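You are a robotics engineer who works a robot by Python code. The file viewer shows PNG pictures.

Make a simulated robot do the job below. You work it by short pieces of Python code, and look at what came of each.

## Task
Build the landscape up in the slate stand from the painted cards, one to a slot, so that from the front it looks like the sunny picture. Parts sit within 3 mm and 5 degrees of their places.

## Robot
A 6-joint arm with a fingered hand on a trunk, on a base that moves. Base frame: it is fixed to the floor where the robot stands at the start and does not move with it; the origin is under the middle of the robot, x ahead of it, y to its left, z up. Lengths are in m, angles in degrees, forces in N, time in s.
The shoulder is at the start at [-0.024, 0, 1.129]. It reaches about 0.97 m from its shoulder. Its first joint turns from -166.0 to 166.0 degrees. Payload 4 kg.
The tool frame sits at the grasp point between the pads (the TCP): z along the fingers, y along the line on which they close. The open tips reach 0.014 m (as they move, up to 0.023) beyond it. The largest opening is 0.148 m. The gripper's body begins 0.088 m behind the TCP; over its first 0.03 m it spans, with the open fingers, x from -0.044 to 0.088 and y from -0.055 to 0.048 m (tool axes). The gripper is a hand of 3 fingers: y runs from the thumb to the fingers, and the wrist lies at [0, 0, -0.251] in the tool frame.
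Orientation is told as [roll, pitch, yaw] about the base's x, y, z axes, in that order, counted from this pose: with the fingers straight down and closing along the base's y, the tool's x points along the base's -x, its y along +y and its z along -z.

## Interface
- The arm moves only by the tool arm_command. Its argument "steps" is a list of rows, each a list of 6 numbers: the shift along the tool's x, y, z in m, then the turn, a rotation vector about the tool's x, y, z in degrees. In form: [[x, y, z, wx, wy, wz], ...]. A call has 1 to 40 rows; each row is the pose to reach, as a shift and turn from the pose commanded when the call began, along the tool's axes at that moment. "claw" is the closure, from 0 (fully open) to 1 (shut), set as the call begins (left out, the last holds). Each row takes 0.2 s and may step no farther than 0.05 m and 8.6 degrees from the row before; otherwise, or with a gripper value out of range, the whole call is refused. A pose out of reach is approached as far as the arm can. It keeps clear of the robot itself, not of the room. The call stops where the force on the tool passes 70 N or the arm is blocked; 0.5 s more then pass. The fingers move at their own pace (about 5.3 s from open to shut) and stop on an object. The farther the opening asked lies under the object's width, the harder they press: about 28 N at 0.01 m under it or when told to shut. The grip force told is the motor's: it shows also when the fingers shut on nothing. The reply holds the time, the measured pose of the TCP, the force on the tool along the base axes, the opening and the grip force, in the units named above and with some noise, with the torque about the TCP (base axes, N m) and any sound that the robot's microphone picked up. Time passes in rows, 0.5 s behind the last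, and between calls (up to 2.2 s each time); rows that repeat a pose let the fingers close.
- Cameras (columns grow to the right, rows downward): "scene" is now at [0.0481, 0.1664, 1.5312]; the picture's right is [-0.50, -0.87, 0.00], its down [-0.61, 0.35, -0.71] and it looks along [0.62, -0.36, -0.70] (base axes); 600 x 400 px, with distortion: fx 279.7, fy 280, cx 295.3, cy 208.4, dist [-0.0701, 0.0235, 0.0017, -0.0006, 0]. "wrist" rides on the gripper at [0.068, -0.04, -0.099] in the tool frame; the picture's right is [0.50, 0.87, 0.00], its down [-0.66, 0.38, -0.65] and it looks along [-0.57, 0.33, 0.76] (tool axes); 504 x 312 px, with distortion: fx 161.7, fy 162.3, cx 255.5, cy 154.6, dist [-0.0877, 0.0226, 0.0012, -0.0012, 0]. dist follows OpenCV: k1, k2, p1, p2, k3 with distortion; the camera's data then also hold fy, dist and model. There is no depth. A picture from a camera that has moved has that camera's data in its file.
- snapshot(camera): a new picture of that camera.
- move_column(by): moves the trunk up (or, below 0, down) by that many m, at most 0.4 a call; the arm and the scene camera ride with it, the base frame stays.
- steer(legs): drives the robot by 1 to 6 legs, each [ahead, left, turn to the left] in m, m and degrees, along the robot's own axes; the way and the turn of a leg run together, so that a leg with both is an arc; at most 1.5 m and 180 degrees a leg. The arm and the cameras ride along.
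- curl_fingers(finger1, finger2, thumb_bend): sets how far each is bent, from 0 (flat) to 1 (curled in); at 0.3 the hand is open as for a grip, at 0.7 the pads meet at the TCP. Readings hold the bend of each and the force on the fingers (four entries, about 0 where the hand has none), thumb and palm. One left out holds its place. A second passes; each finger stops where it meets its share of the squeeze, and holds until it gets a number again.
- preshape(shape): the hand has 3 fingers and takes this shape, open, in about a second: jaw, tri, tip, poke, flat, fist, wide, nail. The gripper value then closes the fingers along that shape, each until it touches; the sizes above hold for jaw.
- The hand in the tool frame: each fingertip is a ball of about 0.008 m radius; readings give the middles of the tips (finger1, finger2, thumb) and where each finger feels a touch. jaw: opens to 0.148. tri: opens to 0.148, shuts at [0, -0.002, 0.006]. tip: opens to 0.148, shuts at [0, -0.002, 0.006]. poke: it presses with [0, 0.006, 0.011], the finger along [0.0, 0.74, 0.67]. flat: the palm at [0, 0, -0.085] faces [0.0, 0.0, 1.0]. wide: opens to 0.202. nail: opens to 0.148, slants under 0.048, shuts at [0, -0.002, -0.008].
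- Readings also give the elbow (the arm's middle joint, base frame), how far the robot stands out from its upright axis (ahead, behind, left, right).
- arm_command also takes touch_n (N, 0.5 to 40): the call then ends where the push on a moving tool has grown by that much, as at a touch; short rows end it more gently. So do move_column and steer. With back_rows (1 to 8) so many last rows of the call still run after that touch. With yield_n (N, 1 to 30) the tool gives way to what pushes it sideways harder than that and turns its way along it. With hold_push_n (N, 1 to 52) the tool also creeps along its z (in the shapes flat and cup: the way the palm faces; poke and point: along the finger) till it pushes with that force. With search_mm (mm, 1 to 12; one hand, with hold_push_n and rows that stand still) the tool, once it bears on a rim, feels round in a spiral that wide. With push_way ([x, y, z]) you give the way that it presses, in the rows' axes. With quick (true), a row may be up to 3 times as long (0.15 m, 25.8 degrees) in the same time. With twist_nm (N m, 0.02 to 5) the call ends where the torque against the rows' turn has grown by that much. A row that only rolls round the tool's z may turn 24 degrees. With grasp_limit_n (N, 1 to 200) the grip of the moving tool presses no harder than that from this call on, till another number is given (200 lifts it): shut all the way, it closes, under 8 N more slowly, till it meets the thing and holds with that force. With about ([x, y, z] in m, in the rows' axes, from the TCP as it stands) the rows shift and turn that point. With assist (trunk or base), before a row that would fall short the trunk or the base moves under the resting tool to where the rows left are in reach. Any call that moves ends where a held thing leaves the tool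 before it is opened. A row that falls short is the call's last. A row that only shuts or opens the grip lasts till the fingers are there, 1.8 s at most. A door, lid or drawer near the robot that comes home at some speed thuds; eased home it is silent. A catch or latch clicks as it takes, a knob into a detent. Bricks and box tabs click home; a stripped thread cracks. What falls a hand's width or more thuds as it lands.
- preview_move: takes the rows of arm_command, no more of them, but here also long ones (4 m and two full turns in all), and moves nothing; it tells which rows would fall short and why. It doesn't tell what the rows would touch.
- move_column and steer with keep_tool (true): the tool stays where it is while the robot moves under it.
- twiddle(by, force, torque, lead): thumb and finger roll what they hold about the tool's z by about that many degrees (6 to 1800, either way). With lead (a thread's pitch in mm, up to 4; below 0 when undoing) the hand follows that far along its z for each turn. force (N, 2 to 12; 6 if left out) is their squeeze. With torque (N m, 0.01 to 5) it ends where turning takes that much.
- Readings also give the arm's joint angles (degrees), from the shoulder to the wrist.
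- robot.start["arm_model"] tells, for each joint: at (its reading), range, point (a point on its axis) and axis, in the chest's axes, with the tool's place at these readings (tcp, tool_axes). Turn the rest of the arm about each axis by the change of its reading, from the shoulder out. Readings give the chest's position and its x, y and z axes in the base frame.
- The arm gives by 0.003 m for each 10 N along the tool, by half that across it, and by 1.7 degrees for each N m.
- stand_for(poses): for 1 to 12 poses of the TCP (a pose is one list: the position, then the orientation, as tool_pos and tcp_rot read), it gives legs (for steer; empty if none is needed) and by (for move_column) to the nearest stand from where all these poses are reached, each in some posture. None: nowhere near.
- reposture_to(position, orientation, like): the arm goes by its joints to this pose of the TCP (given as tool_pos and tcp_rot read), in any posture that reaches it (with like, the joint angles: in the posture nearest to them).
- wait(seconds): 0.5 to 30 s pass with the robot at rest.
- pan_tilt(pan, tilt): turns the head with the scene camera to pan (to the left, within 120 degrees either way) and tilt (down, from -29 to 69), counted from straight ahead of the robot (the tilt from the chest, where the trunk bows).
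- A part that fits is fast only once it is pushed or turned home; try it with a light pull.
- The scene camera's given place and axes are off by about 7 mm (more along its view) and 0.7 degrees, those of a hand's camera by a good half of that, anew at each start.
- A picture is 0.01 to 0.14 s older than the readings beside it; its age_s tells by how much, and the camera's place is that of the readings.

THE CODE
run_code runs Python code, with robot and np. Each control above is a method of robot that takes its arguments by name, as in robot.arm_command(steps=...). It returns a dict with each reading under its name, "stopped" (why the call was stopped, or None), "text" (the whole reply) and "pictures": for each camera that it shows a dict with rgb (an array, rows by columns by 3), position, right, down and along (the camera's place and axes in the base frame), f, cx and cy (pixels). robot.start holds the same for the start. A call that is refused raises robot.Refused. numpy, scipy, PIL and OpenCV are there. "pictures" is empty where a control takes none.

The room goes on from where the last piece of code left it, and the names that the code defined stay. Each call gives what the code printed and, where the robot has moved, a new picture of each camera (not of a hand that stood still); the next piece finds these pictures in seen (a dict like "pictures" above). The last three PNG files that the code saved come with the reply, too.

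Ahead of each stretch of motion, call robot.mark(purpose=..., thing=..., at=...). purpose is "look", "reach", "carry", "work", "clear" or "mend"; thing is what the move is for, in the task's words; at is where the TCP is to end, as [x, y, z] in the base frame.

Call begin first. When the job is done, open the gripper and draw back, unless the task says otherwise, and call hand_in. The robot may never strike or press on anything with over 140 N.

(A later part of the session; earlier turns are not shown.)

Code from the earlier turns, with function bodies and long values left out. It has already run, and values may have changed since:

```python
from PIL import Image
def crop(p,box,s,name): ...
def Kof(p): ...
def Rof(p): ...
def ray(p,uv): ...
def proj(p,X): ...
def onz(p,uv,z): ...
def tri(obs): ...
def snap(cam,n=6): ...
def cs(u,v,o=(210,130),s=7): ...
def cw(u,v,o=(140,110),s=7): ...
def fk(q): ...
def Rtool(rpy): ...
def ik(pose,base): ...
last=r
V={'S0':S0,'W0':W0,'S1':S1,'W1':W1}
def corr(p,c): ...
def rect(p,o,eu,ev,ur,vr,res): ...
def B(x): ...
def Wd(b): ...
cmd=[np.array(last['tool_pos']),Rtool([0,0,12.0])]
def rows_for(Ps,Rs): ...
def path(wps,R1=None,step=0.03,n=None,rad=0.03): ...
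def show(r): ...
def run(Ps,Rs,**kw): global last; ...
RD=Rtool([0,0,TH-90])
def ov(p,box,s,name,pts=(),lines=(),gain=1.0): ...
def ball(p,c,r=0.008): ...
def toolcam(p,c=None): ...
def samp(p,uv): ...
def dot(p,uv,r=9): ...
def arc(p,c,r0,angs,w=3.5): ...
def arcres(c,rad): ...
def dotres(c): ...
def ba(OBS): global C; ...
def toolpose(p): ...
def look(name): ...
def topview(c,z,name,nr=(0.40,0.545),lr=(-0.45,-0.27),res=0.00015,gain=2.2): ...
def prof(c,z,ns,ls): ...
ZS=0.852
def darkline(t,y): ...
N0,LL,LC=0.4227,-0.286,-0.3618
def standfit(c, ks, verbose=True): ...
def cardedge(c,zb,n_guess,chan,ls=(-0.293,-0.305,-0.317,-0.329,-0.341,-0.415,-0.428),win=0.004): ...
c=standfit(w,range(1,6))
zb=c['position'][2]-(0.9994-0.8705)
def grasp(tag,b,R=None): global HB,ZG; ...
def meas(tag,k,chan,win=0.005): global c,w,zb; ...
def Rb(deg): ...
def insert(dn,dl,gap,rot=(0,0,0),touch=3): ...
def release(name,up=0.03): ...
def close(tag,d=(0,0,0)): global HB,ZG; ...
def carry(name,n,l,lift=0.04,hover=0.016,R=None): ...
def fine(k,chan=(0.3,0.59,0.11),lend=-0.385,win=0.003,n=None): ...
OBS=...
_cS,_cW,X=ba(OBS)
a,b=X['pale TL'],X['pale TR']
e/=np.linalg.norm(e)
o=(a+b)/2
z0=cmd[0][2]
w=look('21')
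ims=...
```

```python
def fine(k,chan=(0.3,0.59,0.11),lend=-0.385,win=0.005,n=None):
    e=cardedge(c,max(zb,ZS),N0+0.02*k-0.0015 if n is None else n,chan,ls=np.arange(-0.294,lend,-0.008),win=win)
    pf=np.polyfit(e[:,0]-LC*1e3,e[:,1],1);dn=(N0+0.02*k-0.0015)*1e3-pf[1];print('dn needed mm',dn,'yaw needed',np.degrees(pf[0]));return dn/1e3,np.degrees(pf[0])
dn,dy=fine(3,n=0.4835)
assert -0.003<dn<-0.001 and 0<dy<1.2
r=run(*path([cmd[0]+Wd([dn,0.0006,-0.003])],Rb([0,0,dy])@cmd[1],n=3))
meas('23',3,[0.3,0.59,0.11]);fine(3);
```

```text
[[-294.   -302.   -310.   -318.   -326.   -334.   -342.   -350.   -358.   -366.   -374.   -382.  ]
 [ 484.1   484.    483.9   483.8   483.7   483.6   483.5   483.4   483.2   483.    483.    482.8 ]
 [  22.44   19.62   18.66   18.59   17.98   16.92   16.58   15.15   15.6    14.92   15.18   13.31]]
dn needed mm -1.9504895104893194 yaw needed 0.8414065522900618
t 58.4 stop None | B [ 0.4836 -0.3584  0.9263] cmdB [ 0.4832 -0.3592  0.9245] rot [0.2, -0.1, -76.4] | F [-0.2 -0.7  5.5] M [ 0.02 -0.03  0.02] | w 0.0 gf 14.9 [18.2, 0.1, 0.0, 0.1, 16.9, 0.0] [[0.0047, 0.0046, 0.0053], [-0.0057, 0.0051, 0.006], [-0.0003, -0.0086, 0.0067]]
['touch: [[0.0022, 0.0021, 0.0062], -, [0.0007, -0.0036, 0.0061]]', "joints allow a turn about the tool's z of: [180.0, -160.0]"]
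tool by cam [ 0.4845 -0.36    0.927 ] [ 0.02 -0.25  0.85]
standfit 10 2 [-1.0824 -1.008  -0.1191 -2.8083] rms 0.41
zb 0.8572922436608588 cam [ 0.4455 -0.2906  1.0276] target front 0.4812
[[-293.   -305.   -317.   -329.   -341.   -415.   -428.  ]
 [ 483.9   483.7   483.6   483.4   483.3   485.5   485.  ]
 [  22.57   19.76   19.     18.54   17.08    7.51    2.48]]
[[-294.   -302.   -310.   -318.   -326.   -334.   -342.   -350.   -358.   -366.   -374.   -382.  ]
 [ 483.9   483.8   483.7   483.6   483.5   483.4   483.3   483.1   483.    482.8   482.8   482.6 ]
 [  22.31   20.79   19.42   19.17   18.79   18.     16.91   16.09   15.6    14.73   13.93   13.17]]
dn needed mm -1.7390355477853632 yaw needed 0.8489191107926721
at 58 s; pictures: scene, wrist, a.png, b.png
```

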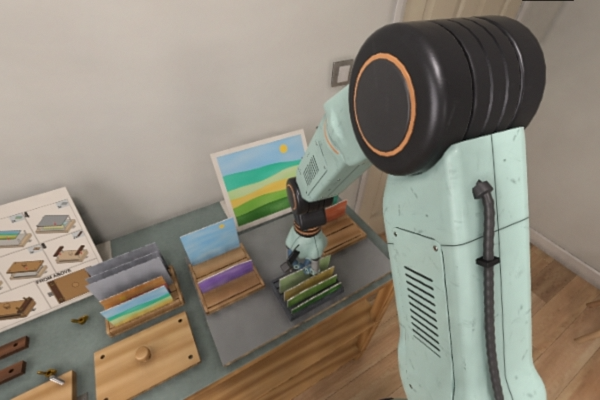

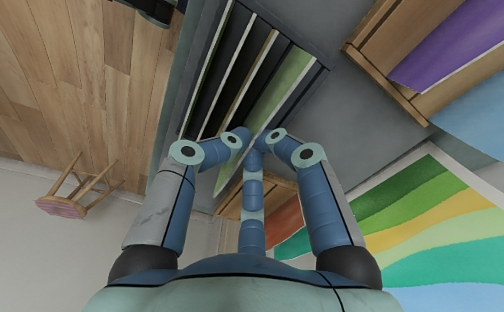

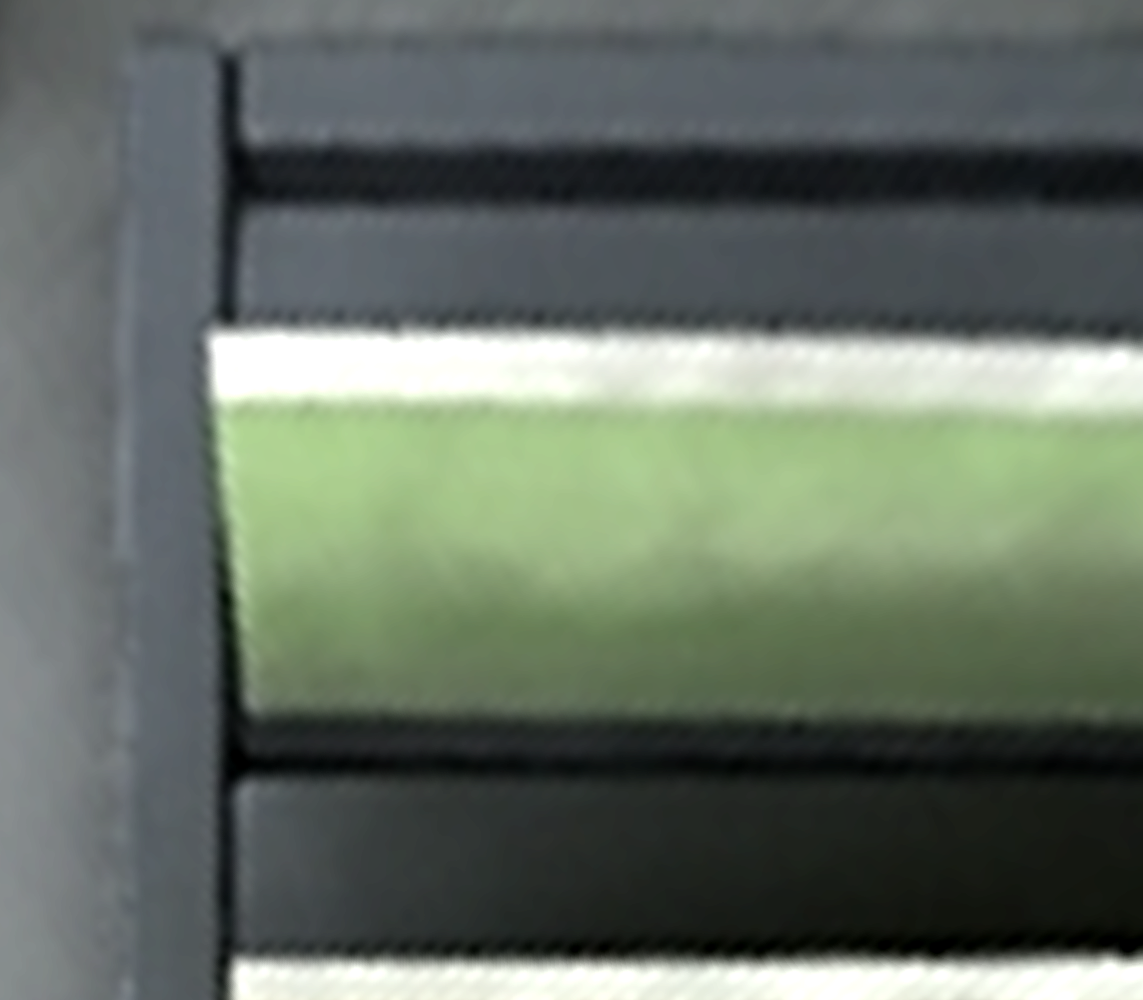

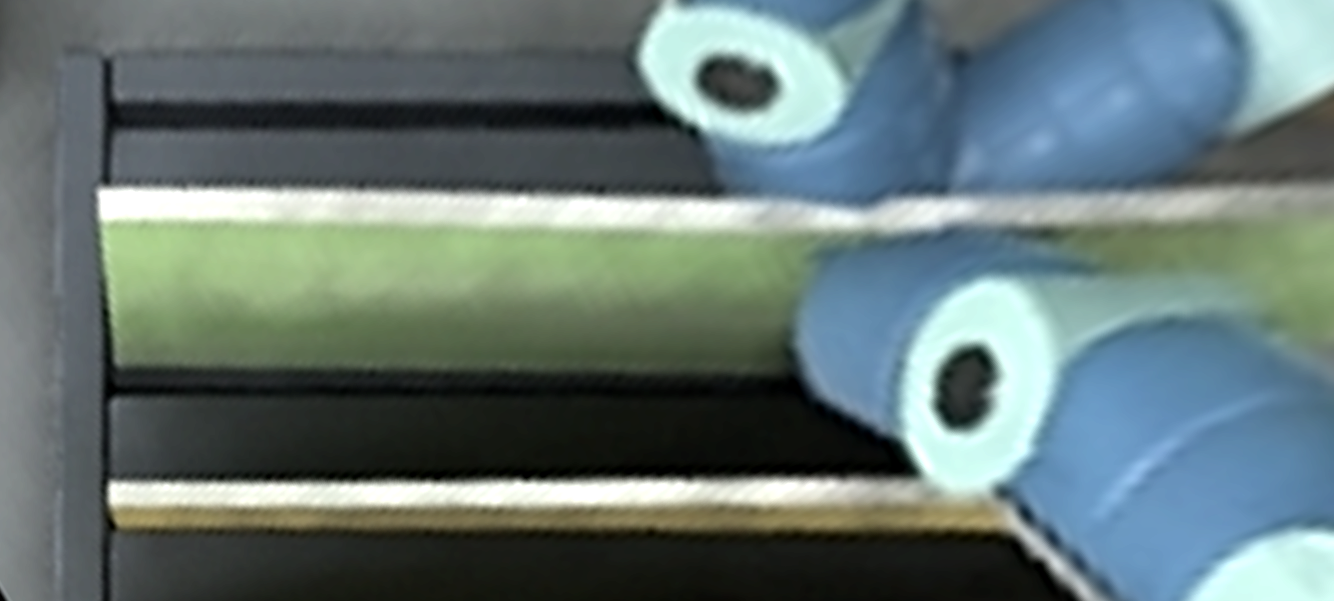

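```python
HB=ZG-0.836
robot.mark(purpose="mend",thing="pale green card",at=[float(v) for v in Wd([0.4825,-0.3595,0.9295])])
r=run(*path([cmd[0]+Wd([0,0,0.005])],n=2))
meas('24',3,[0.3,0.59,0.11]);fine(3);ov(w,(170,10,370,220),5,'c.png',gain=1.5)
```

```text
t 59.3 stop None | B [ 0.4833 -0.3589  0.9281] cmdB [ 0.4832 -0.3592  0.9295] rot [0.0, 0.0, -76.2] | F [-0.6  0.5 -0.6] M [ 0.    0.   -0.02] | w 0.0 gf 14.6 [17.1, 0.1, 0.0, 0.1, 16.6, 0.0] [[0.0047, 0.0046, 0.0053], [-0.0057, 0.0051, 0.006], [-0.0003, -0.0086, 0.0067]]
['touch: [[0.0023, 0.0015, 0.0063], -, [0.0006, -0.0028, 0.0063]]', "joints allow a turn about the tool's z of: [180.0, -160.0]"]
tool by cam [ 0.483  -0.3598  0.9287] [-0.07 -0.04  0.92]
standfit 10 2 [ 0.6734 -1.2052  0.0533 -2.8741] rms 0.5
zb 0.8545473034882395 cam [ 0.446  -0.2905  1.0295] target front 0.4812
[[-293.   -305.   -317.   -329.   -341.   -415.   -428.  ]
 [ 482.4   482.3   482.3   482.3   482.3   485.3   478.3 ]
 [  24.47   23.82   23.14   21.99   20.18    6.38    2.58]]
[[-294.   -302.   -310.   -318.   -326.   -334.   -342.   -350.   -358.   -366.   -374.   -382.  ]
 [ 482.4   482.3   482.3   482.3   482.3   482.3   482.3   482.2   482.3   482.2   482.2   482.3 ]
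 [  25.48   24.74   22.91   23.26   22.46   20.77   20.34   19.78   19.31   17.82   18.2    15.88]]
dn needed mm -1.0521270396267255 yaw needed 0.07512558502609964
at 59 s; pictures: scene, wrist, a.png, b.png, c.png
```

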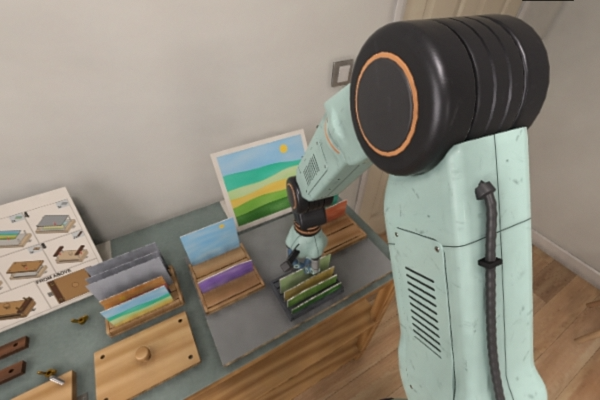

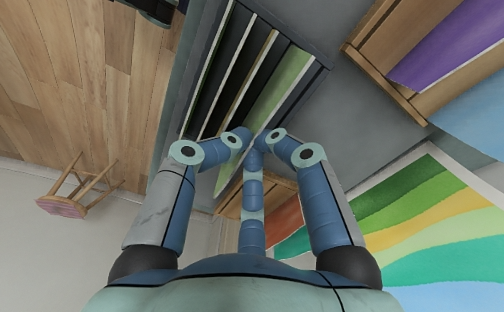

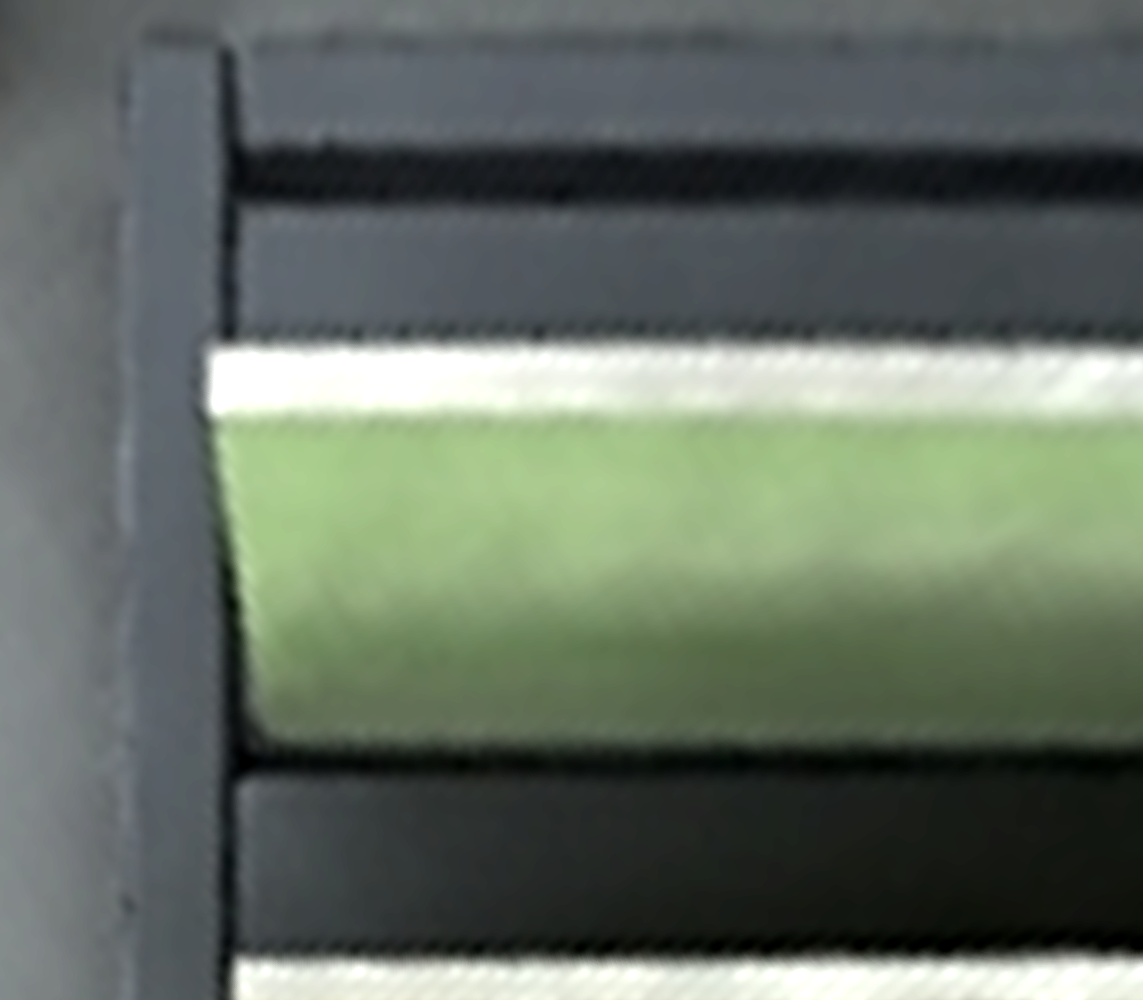

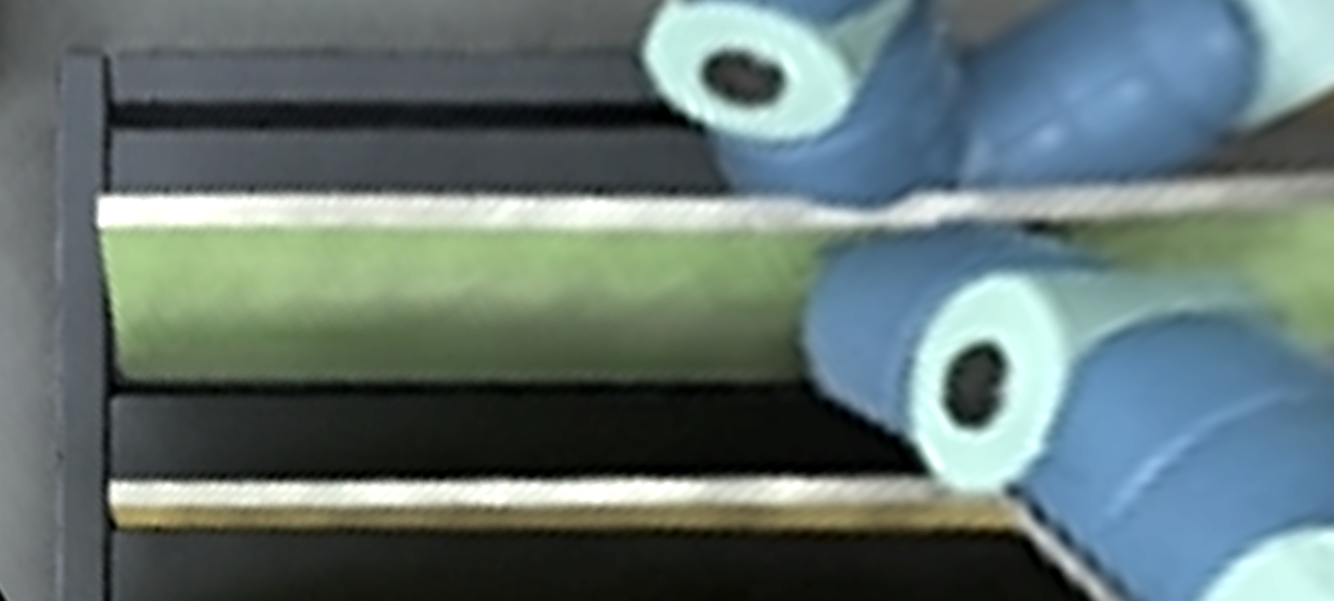

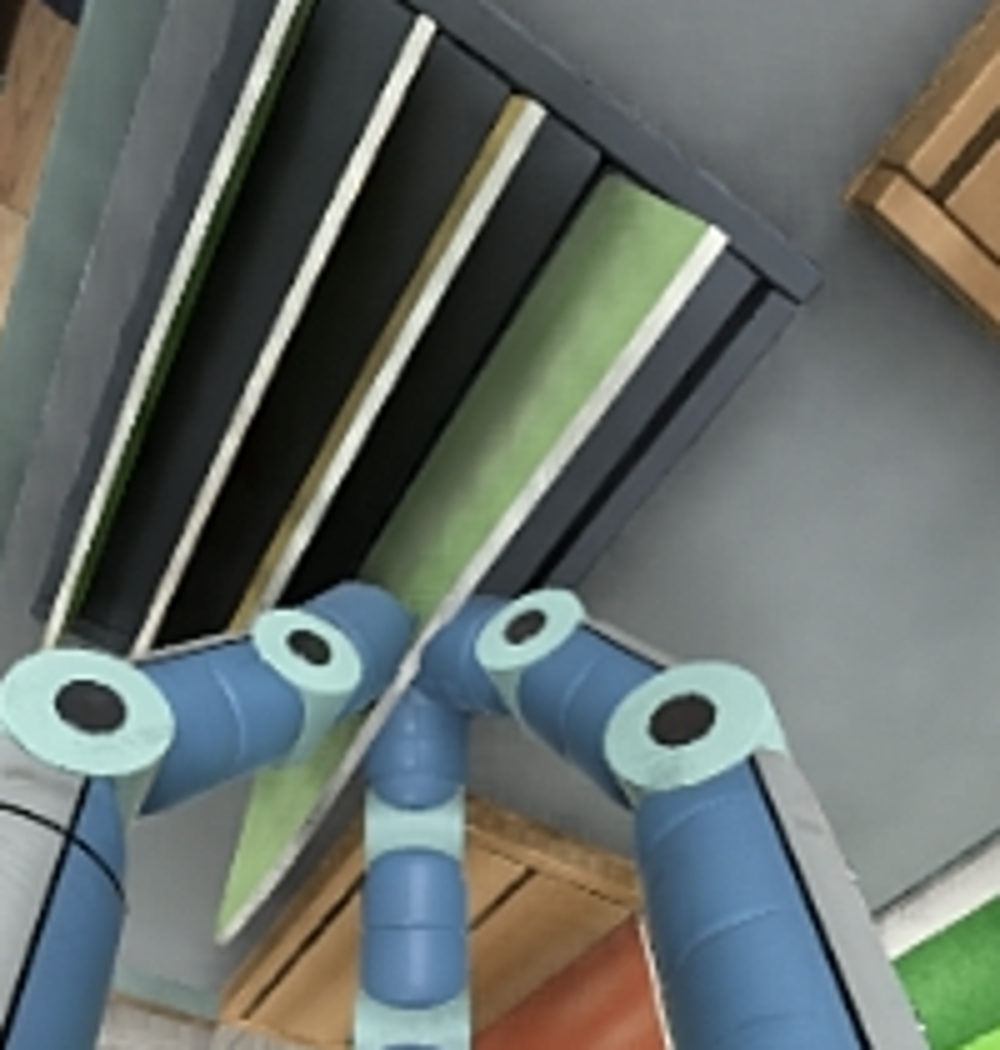

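```python
def insert(dn,dl,gap,rot=(0,0,0),touch=3):
    p0=cmd[0]+Wd([dn,dl,0]);R=Rb(rot)@cmd[1]
    a=max(gap-0.003,0.0001)
    ds=np.r_[np.linspace(0,a,int(np.ceil(a/0.003))+1)[1:],a+np.array([0.0006,0.0015,0.0025,0.0035,0.0045]),a+0.0045+np.arange(0.0017,0.0137,0.0017)]
    return run([p0+[0,0,-d] for d in ds],[R]*len(ds),touch_n=touch)
robot.mark(purpose="carry",thing="pale green card",at=[float(v) for v in Wd([0.482,-0.3577,0.9143])])
r=insert(-0.0012,0.0015,zb-ZS)
meas('25',3,[0.3,0.59,0.11]);ov(w,(170,10,370,220),5,'c.png',gain=1.5);print('expected seat z',ZG+0.004)
```

```text
t 62.6 stop stopped in row 14: the force on the tool changed by as much as was asked; the commanded pose now lies on the row's line, as far along as the tool got | B [ 0.4822 -0.3579  0.9155] cmdB [ 0.4822 -0.3579  0.9155] rot [0.0, 0.0, -76.2] | F [-0.1 -1.3  1.3] M [ 0.    0.   -0.04] | w 0.0 gf 14.9 [17.0, 0.1, 0.0, 0.1, 16.8, 0.0] [[0.0047, 0.0046, 0.0053], [-0.0057, 0.0051, 0.006], [-0.0003, -0.0086, 0.0067]]
['touch: [[0.0032, 0.0012, 0.0056], -, [-0.0004, -0.0028, 0.0067]]', "joints allow a turn about the tool's z of: [180.0, -160.0]", "stopped in row 14: the force on the tool changed by as much as was asked; the commanded pose now lies on the row's line, as far along as the tool got"]
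tool by cam [ 0.4809 -0.3579  0.9154] [-0.05 -0.06  0.93]
standfit 8 3 [ 1.1805 -2.2074  0.1015 -2.3555] rms 0.55
zb 0.8413001540822739 cam [ 0.4444 -0.2895  1.0162] target front 0.4812
[[-293.   -305.   -317.   -329.   -341.   -415.   -428.  ]
 [ 481.    480.9   481.    480.9   481.    481.9   485.4 ]
 [  20.21   22.82   21.41   19.79   17.46    3.07    3.22]]
expected seat z 0.9142215606990556
at 63 s; pictures: scene, wrist, a.png, b.png, c.png
```

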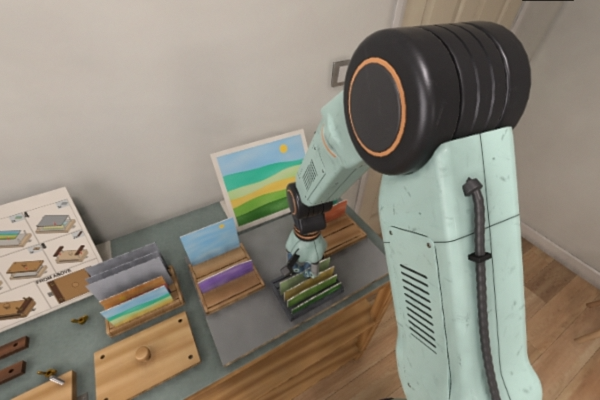

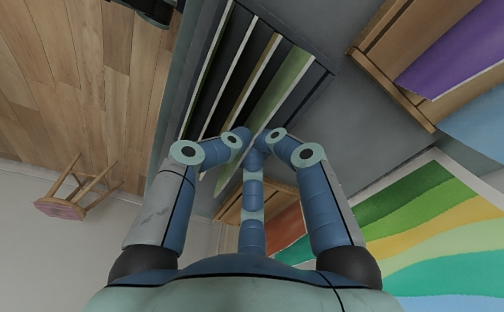

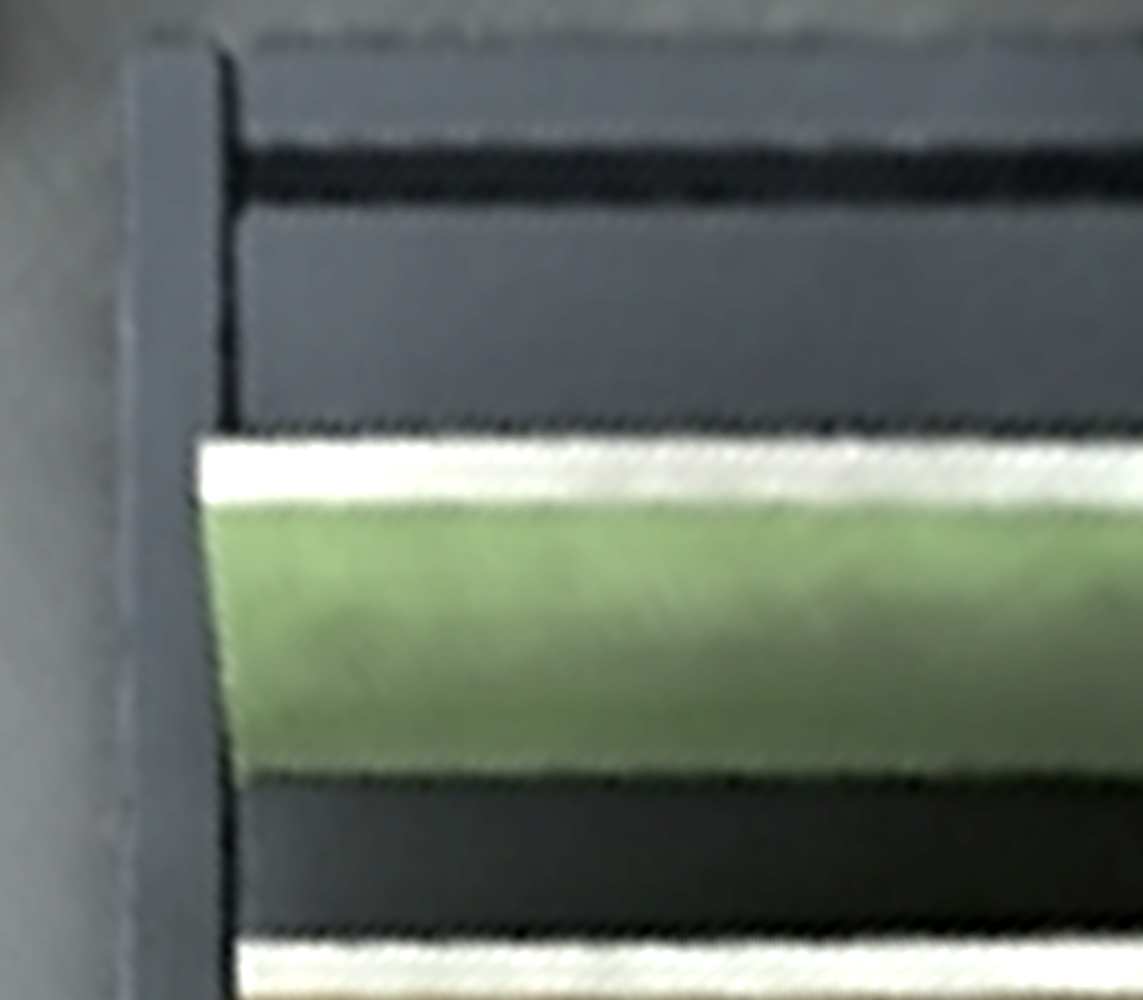

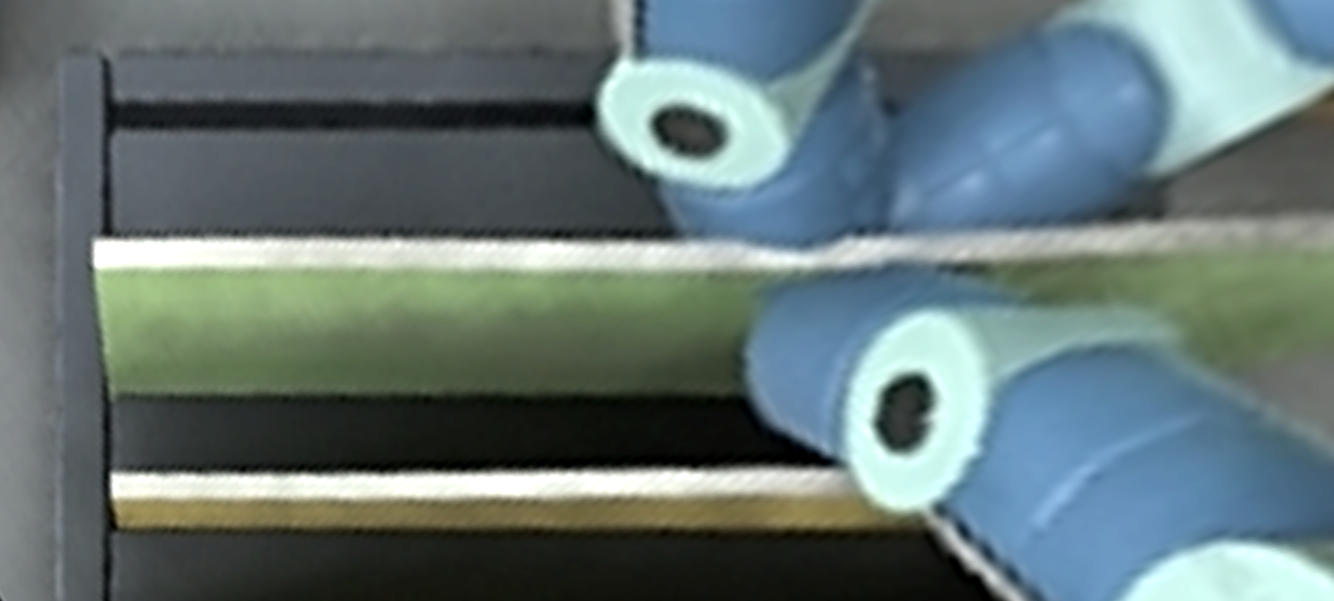

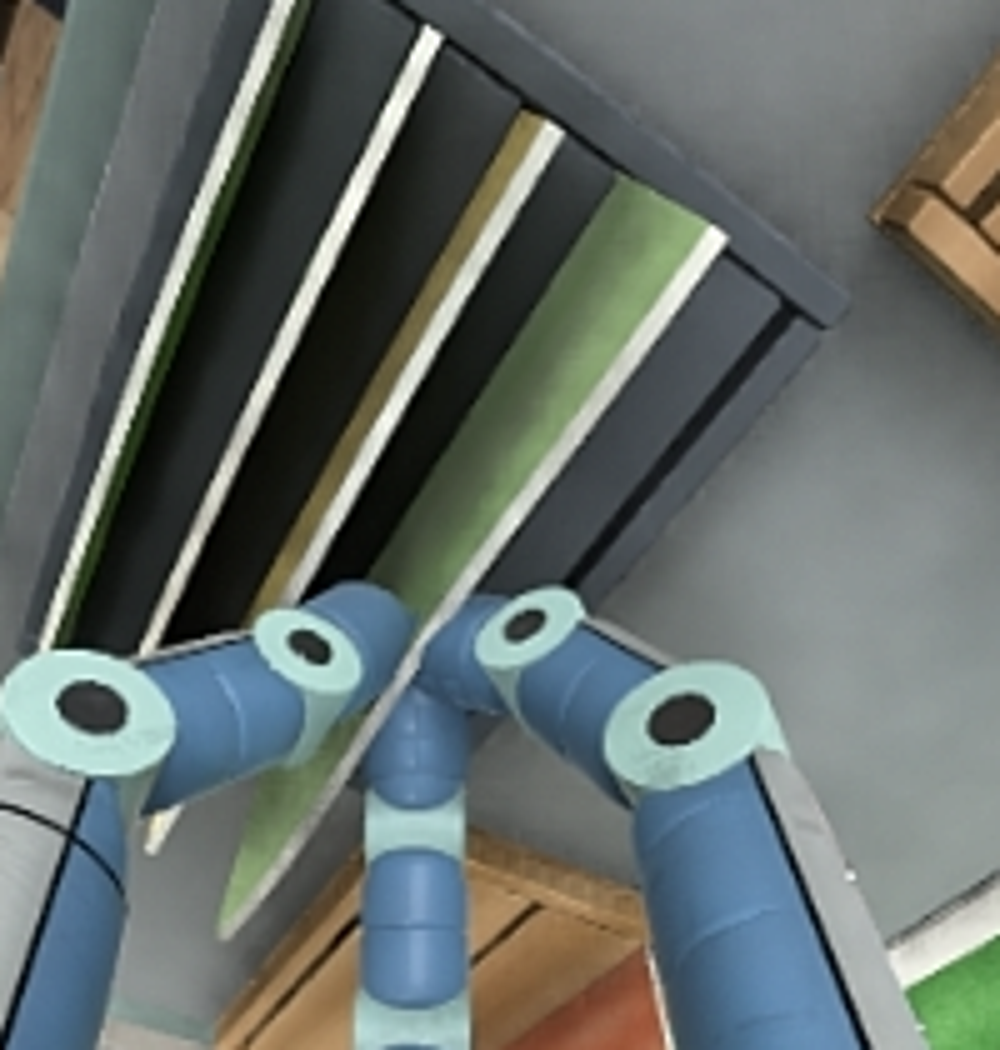

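```python
robot.mark(purpose="clear",thing="pale green card",at=[float(v) for v in cmd[0]+[0,0,0.03]])
p=cmd[0]+Wd([0.002,0,0]);run([p,p],[cmd[1]]*2,claw=0.905)
assert last['grasp_force']<2 and last['grip_width']>0.009
g=np.array([0.6948,-0.5398,0.9305])
robot.mark(purpose="reach",thing="teal card",at=[float(v) for v in Wd(g)])
r=run(*path([cmd[0]+[0,0,0.055],Wd(g+[0,0,0.046]),Wd(g)],RD,step=0.028,rad=0.022),claw=0.8)
w=look('26')
ov(w,(170,10,400,240),5,'a.png',pts=[X[k] for k in X if k[:2] in('re','te')])
crop(V['S26'],(260,170,380,330),7,'c.png')
```

```text
t 63.4 stop None | B [ 0.4832 -0.357   0.915 ] cmdB [ 0.4842 -0.3579  0.9155] rot [0.0, 0.0, -76.2] | F [0.5 0.3 0.2] M [ 0.01 -0.02  0.02] | w 0.0116 gf 0.1 [0.0, 0.1, 0.1, 0.0, 0.0, 0.0] [[0.0113, 0.0073, 0.0064], [-0.0113, 0.0075, 0.0046], [0.0, -0.0147, 0.0061]]
["joints allow a turn about the tool's z of: [180.0, -160.0]"]
t 67.5 stop None | B [ 0.6953 -0.5389  0.931 ] cmdB [ 0.6948 -0.5398  0.9305] rot [0.3, -0.3, -76.8] | F [ 0.6 -0.5  0.1] M [ 0.01 -0.01  0.02] | w 0.029 gf 0.0 [0.0, 0.0, 0.0, 0.0, 0.1, 0.1] [[0.0203, 0.011, 0.0062], [-0.0204, 0.011, 0.0061], [-0.0002, -0.0225, 0.0066]]
["joints allow a turn about the tool's z of: [190.0, -150.0]"]
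tool by cam [ 0.6941 -0.5396  0.9308] [-0.05 -0.27  0.38]
at 67 s; pictures: scene, wrist, a.png, c.png
```

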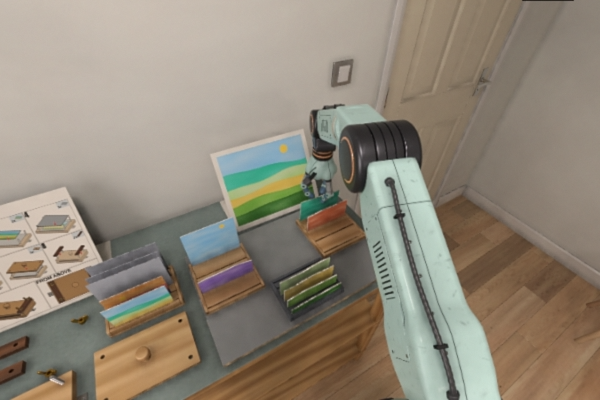

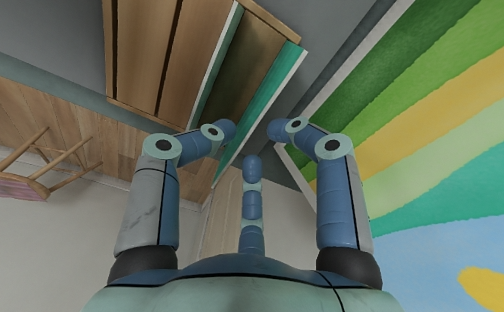

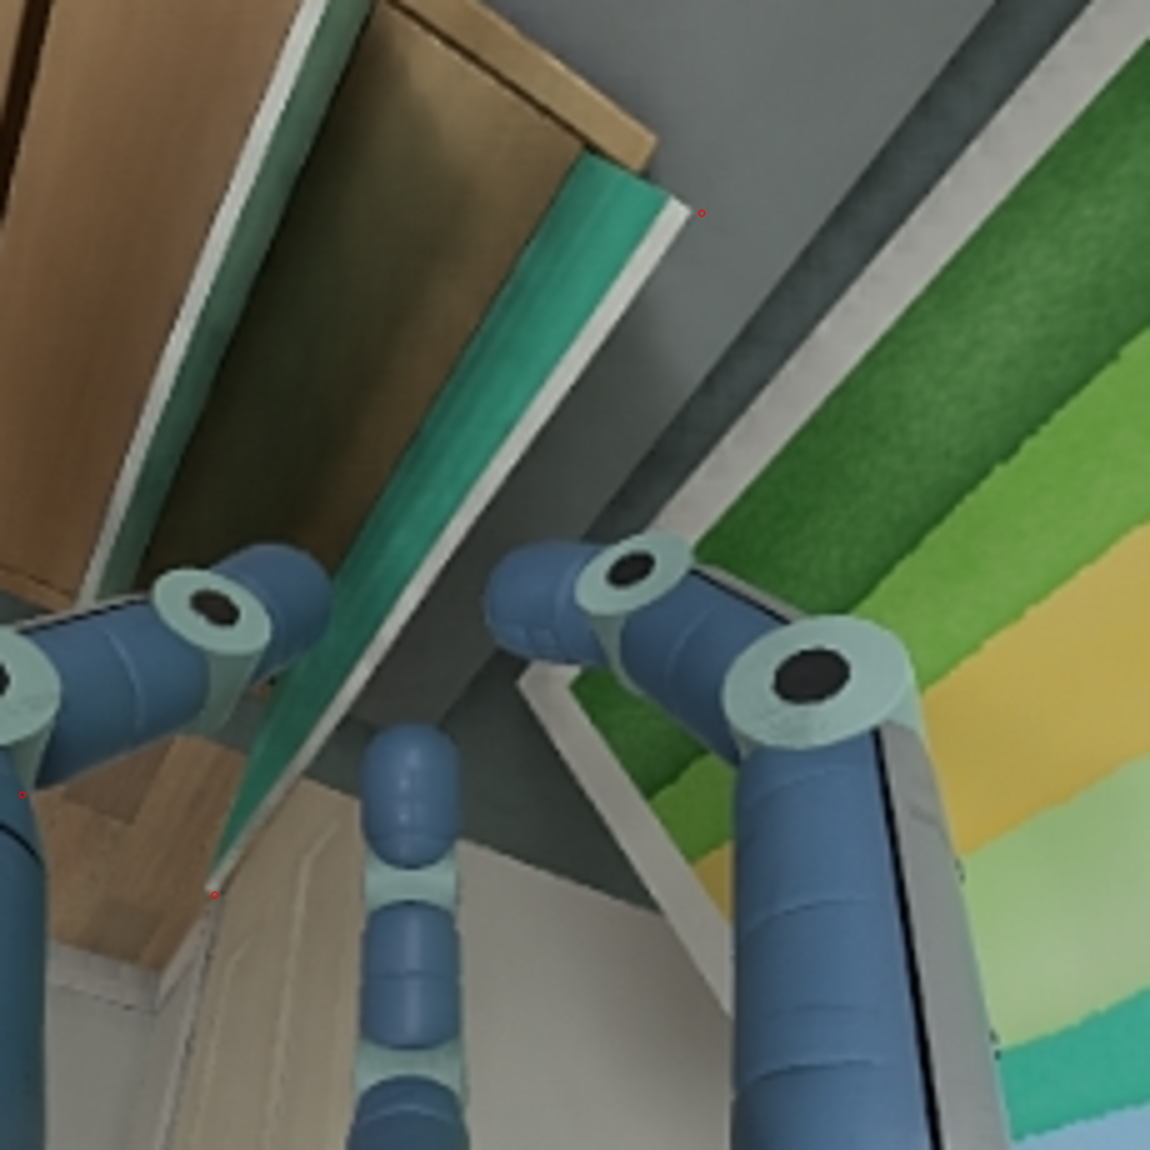

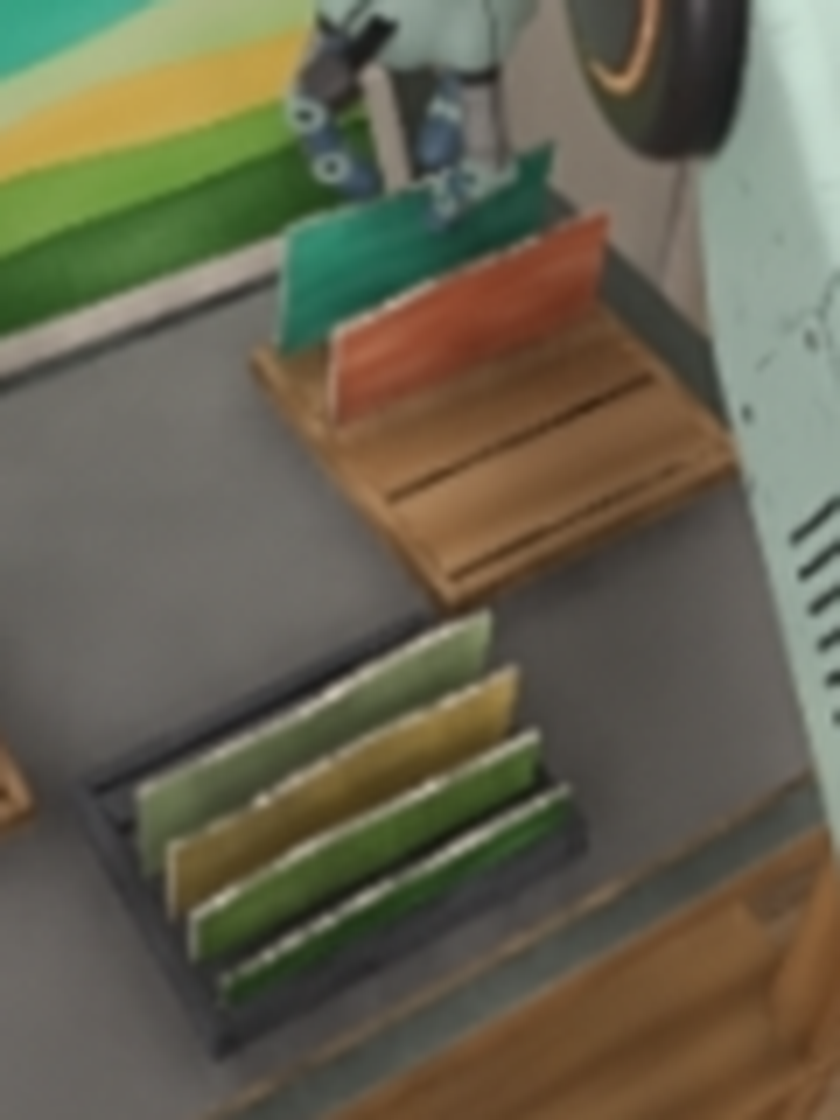

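```python
cmd[1]=Rb([0,-0.3,0.38])@RD   # as measured
def close(tag,d=(0,0,0)):
    global HB,ZG
    z1=last['tool_pos'][2];p=cmd[0]+Wd(d)
    r2=run([p,p],[RD]*2,claw=1.0,grasp_limit_n=15)
    w=look(tag);ZG=np.mean([z1+d[2],r2['tool_pos'][2],toolpose(V['W'+tag])[0][2]]);HB=ZG-0.836;print('HB',HB)
    ov(w,(170,10,370,220),5,'c.png')
    assert r2['grasp_force']>10 and r2['finger forces'][4]>8 and 0.002<r2['grip_width']<0.008
    return r2
r=close('27',(-0.0005,0,0))
r=carry("teal card",0.5048,-0.3592,lift=0.105,hover=0.022)
meas('28',4,[0.3,0.59,0.11]);fine(4);
```

```text
t 68.4 stop None | B [ 0.6953 -0.5388  0.9309] cmdB [ 0.6943 -0.5398  0.9305] rot [-0.2, 0.2, -77.3] | F [0.4 0.  0.3] M [ 0.02 -0.    0.01] | w 0.0043 gf 0.2 [0.9, 0.5, 0.0, 0.0, 1.4, 0.0] [[0.0115, 0.0068, 0.0067], [-0.0128, 0.0072, 0.0066], [-0.0005, -0.009, 0.0071]]
['touch: [[0.0108, -0.0001, 0.0069], [-0.0114, 0.0007, 0.0056], [-0.0007, -0.0035, 0.0068]]', "joints allow a turn about the tool's z of: [190.0, -150.0]"]
tool by cam [ 0.6945 -0.5398  0.9304] [ 0.17  0.09 -0.24]
HB 0.09477938428678401
Traceback (most recent call last):
  File "code40", line 11, in <module>
    r=close('27',(-0.0005,0,0))
  File "code40", line 9, in close
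    assert r2['grasp_force']>10 and r2['finger forces'][4]>8 and 0.002<r2['grip_width']<0.008
           ^^^^^^^^^^^^^^^^^^^^^^^^^^^^^^^^^^^^^^^^^^^^^^^^^^^^^^^^^^^^^^^^^^^^^^^^^^^^^^^^^^
AssertionError
at 68 s; pictures: scene, wrist, c.png
```

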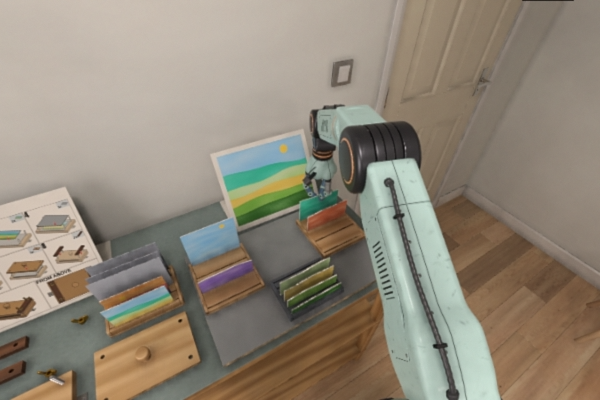

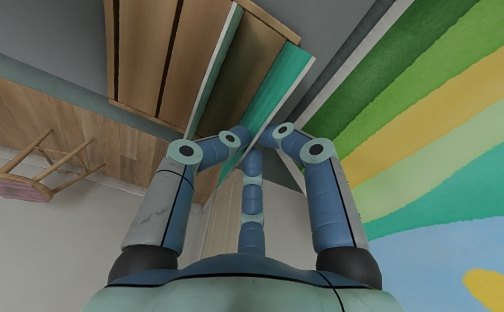

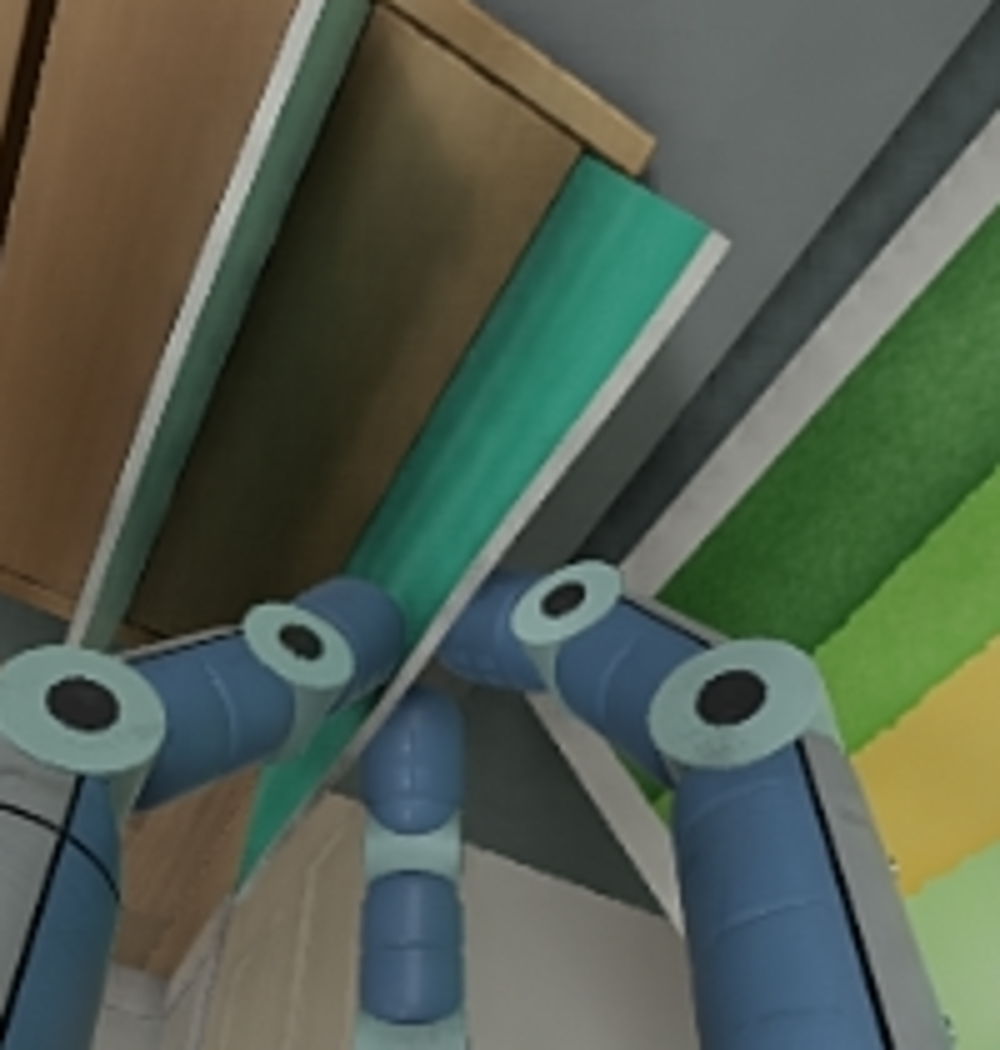

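```python
r=run([cmd[0].copy()],[RD],claw=1.0)
w=look('27b');ov(w,(170,10,370,220),5,'c.png')
assert r['grasp_force']>10 and r['finger forces'][4]>8 and 0.001<r['grip_width']<0.008
r=carry("teal card",0.5048,-0.3592,lift=0.105,hover=0.022)
meas('28',4,[0.3,0.59,0.11]);fine(4);
```

```text
t 69.1 stop None | B [ 0.6953 -0.5389  0.9307] cmdB [ 0.6943 -0.5398  0.9305] rot [-0.2, 0.2, -77.3] | F [-0.5  0.3 -0.1] M [-0.02  0.03 -0.01] | w 0.0021 gf 15.1 [6.3, 7.4, 0.0, 0.0, 8.2, 0.1] [[0.0065, 0.0047, 0.0054], [-0.0047, 0.0055, 0.0051], [-0.0011, -0.0096, 0.0055]]
['mean force: [0.19, 0.11, 0.14]', 'touch: [[0.0043, 0.0016, 0.0051], [-0.0039, 0.0011, 0.0056], [-0.0006, -0.0034, 0.0067]]', "joints allow a turn about the tool's z of: [190.0, -150.0]"]
tool by cam [ 0.6946 -0.5399  0.9302] [ 0.16  0.09 -0.23]
t 74.8 stop None | B [ 0.5057 -0.357   0.953 ] cmdB [ 0.5048 -0.3592  0.9525] rot [-0.2, 0.2, -77.3] | F [-0.3 -0.1 -0.2] M [-0.01 -0.02  0.01] | w 0.0021 gf 15.2 [0.0, 15.0, 0.1, 0.0, 15.2, 0.0] [[0.0064, 0.005, 0.0035], [-0.0047, 0.0055, 0.0051], [0.0005, -0.0079, 0.0056]]
['touch: [-, [-0.0039, 0.002, 0.0048], [-0.0001, -0.0032, 0.0062]]', "joints allow a turn about the tool's z of: [180.0, -160.0]"]
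tool by cam [ 0.5054 -0.3567  0.953 ] [ 0.17  0.16 -0.11]
standfit 0 0 [0. 0. 0. 0.] rms 0.0
zb 0.858642600380288 cam [ 0.4693 -0.2859  1.0541] target front 0.5012000000000001
[[-293.   -305.   -317.   -329.   -341.   -415.   -428.  ]
 [ 501.4   503.2   503.2   503.4   503.5   497.5   503.6 ]
 [  10.48   10.6     8.1     8.4     8.64   10.1     0.95]]
[[-294.   -302.   -310.   -318.   -326.   -334.   -342.   -350.   -358.   -366.   -374.   -382.  ]
 [ 501.4   503.2   503.2   503.2   503.4   503.5   503.5   503.7   503.6   503.7   503.6   503.4 ]
 [  10.8     9.78    9.7     8.05    9.05    7.98    8.81    8.82    5.9     6.2     7.4     6.39]]
dn needed mm -2.41620046620028 yaw needed -0.8013395736095241
at 75 s; pictures: scene, wrist, c.png, a.png, b.png
```

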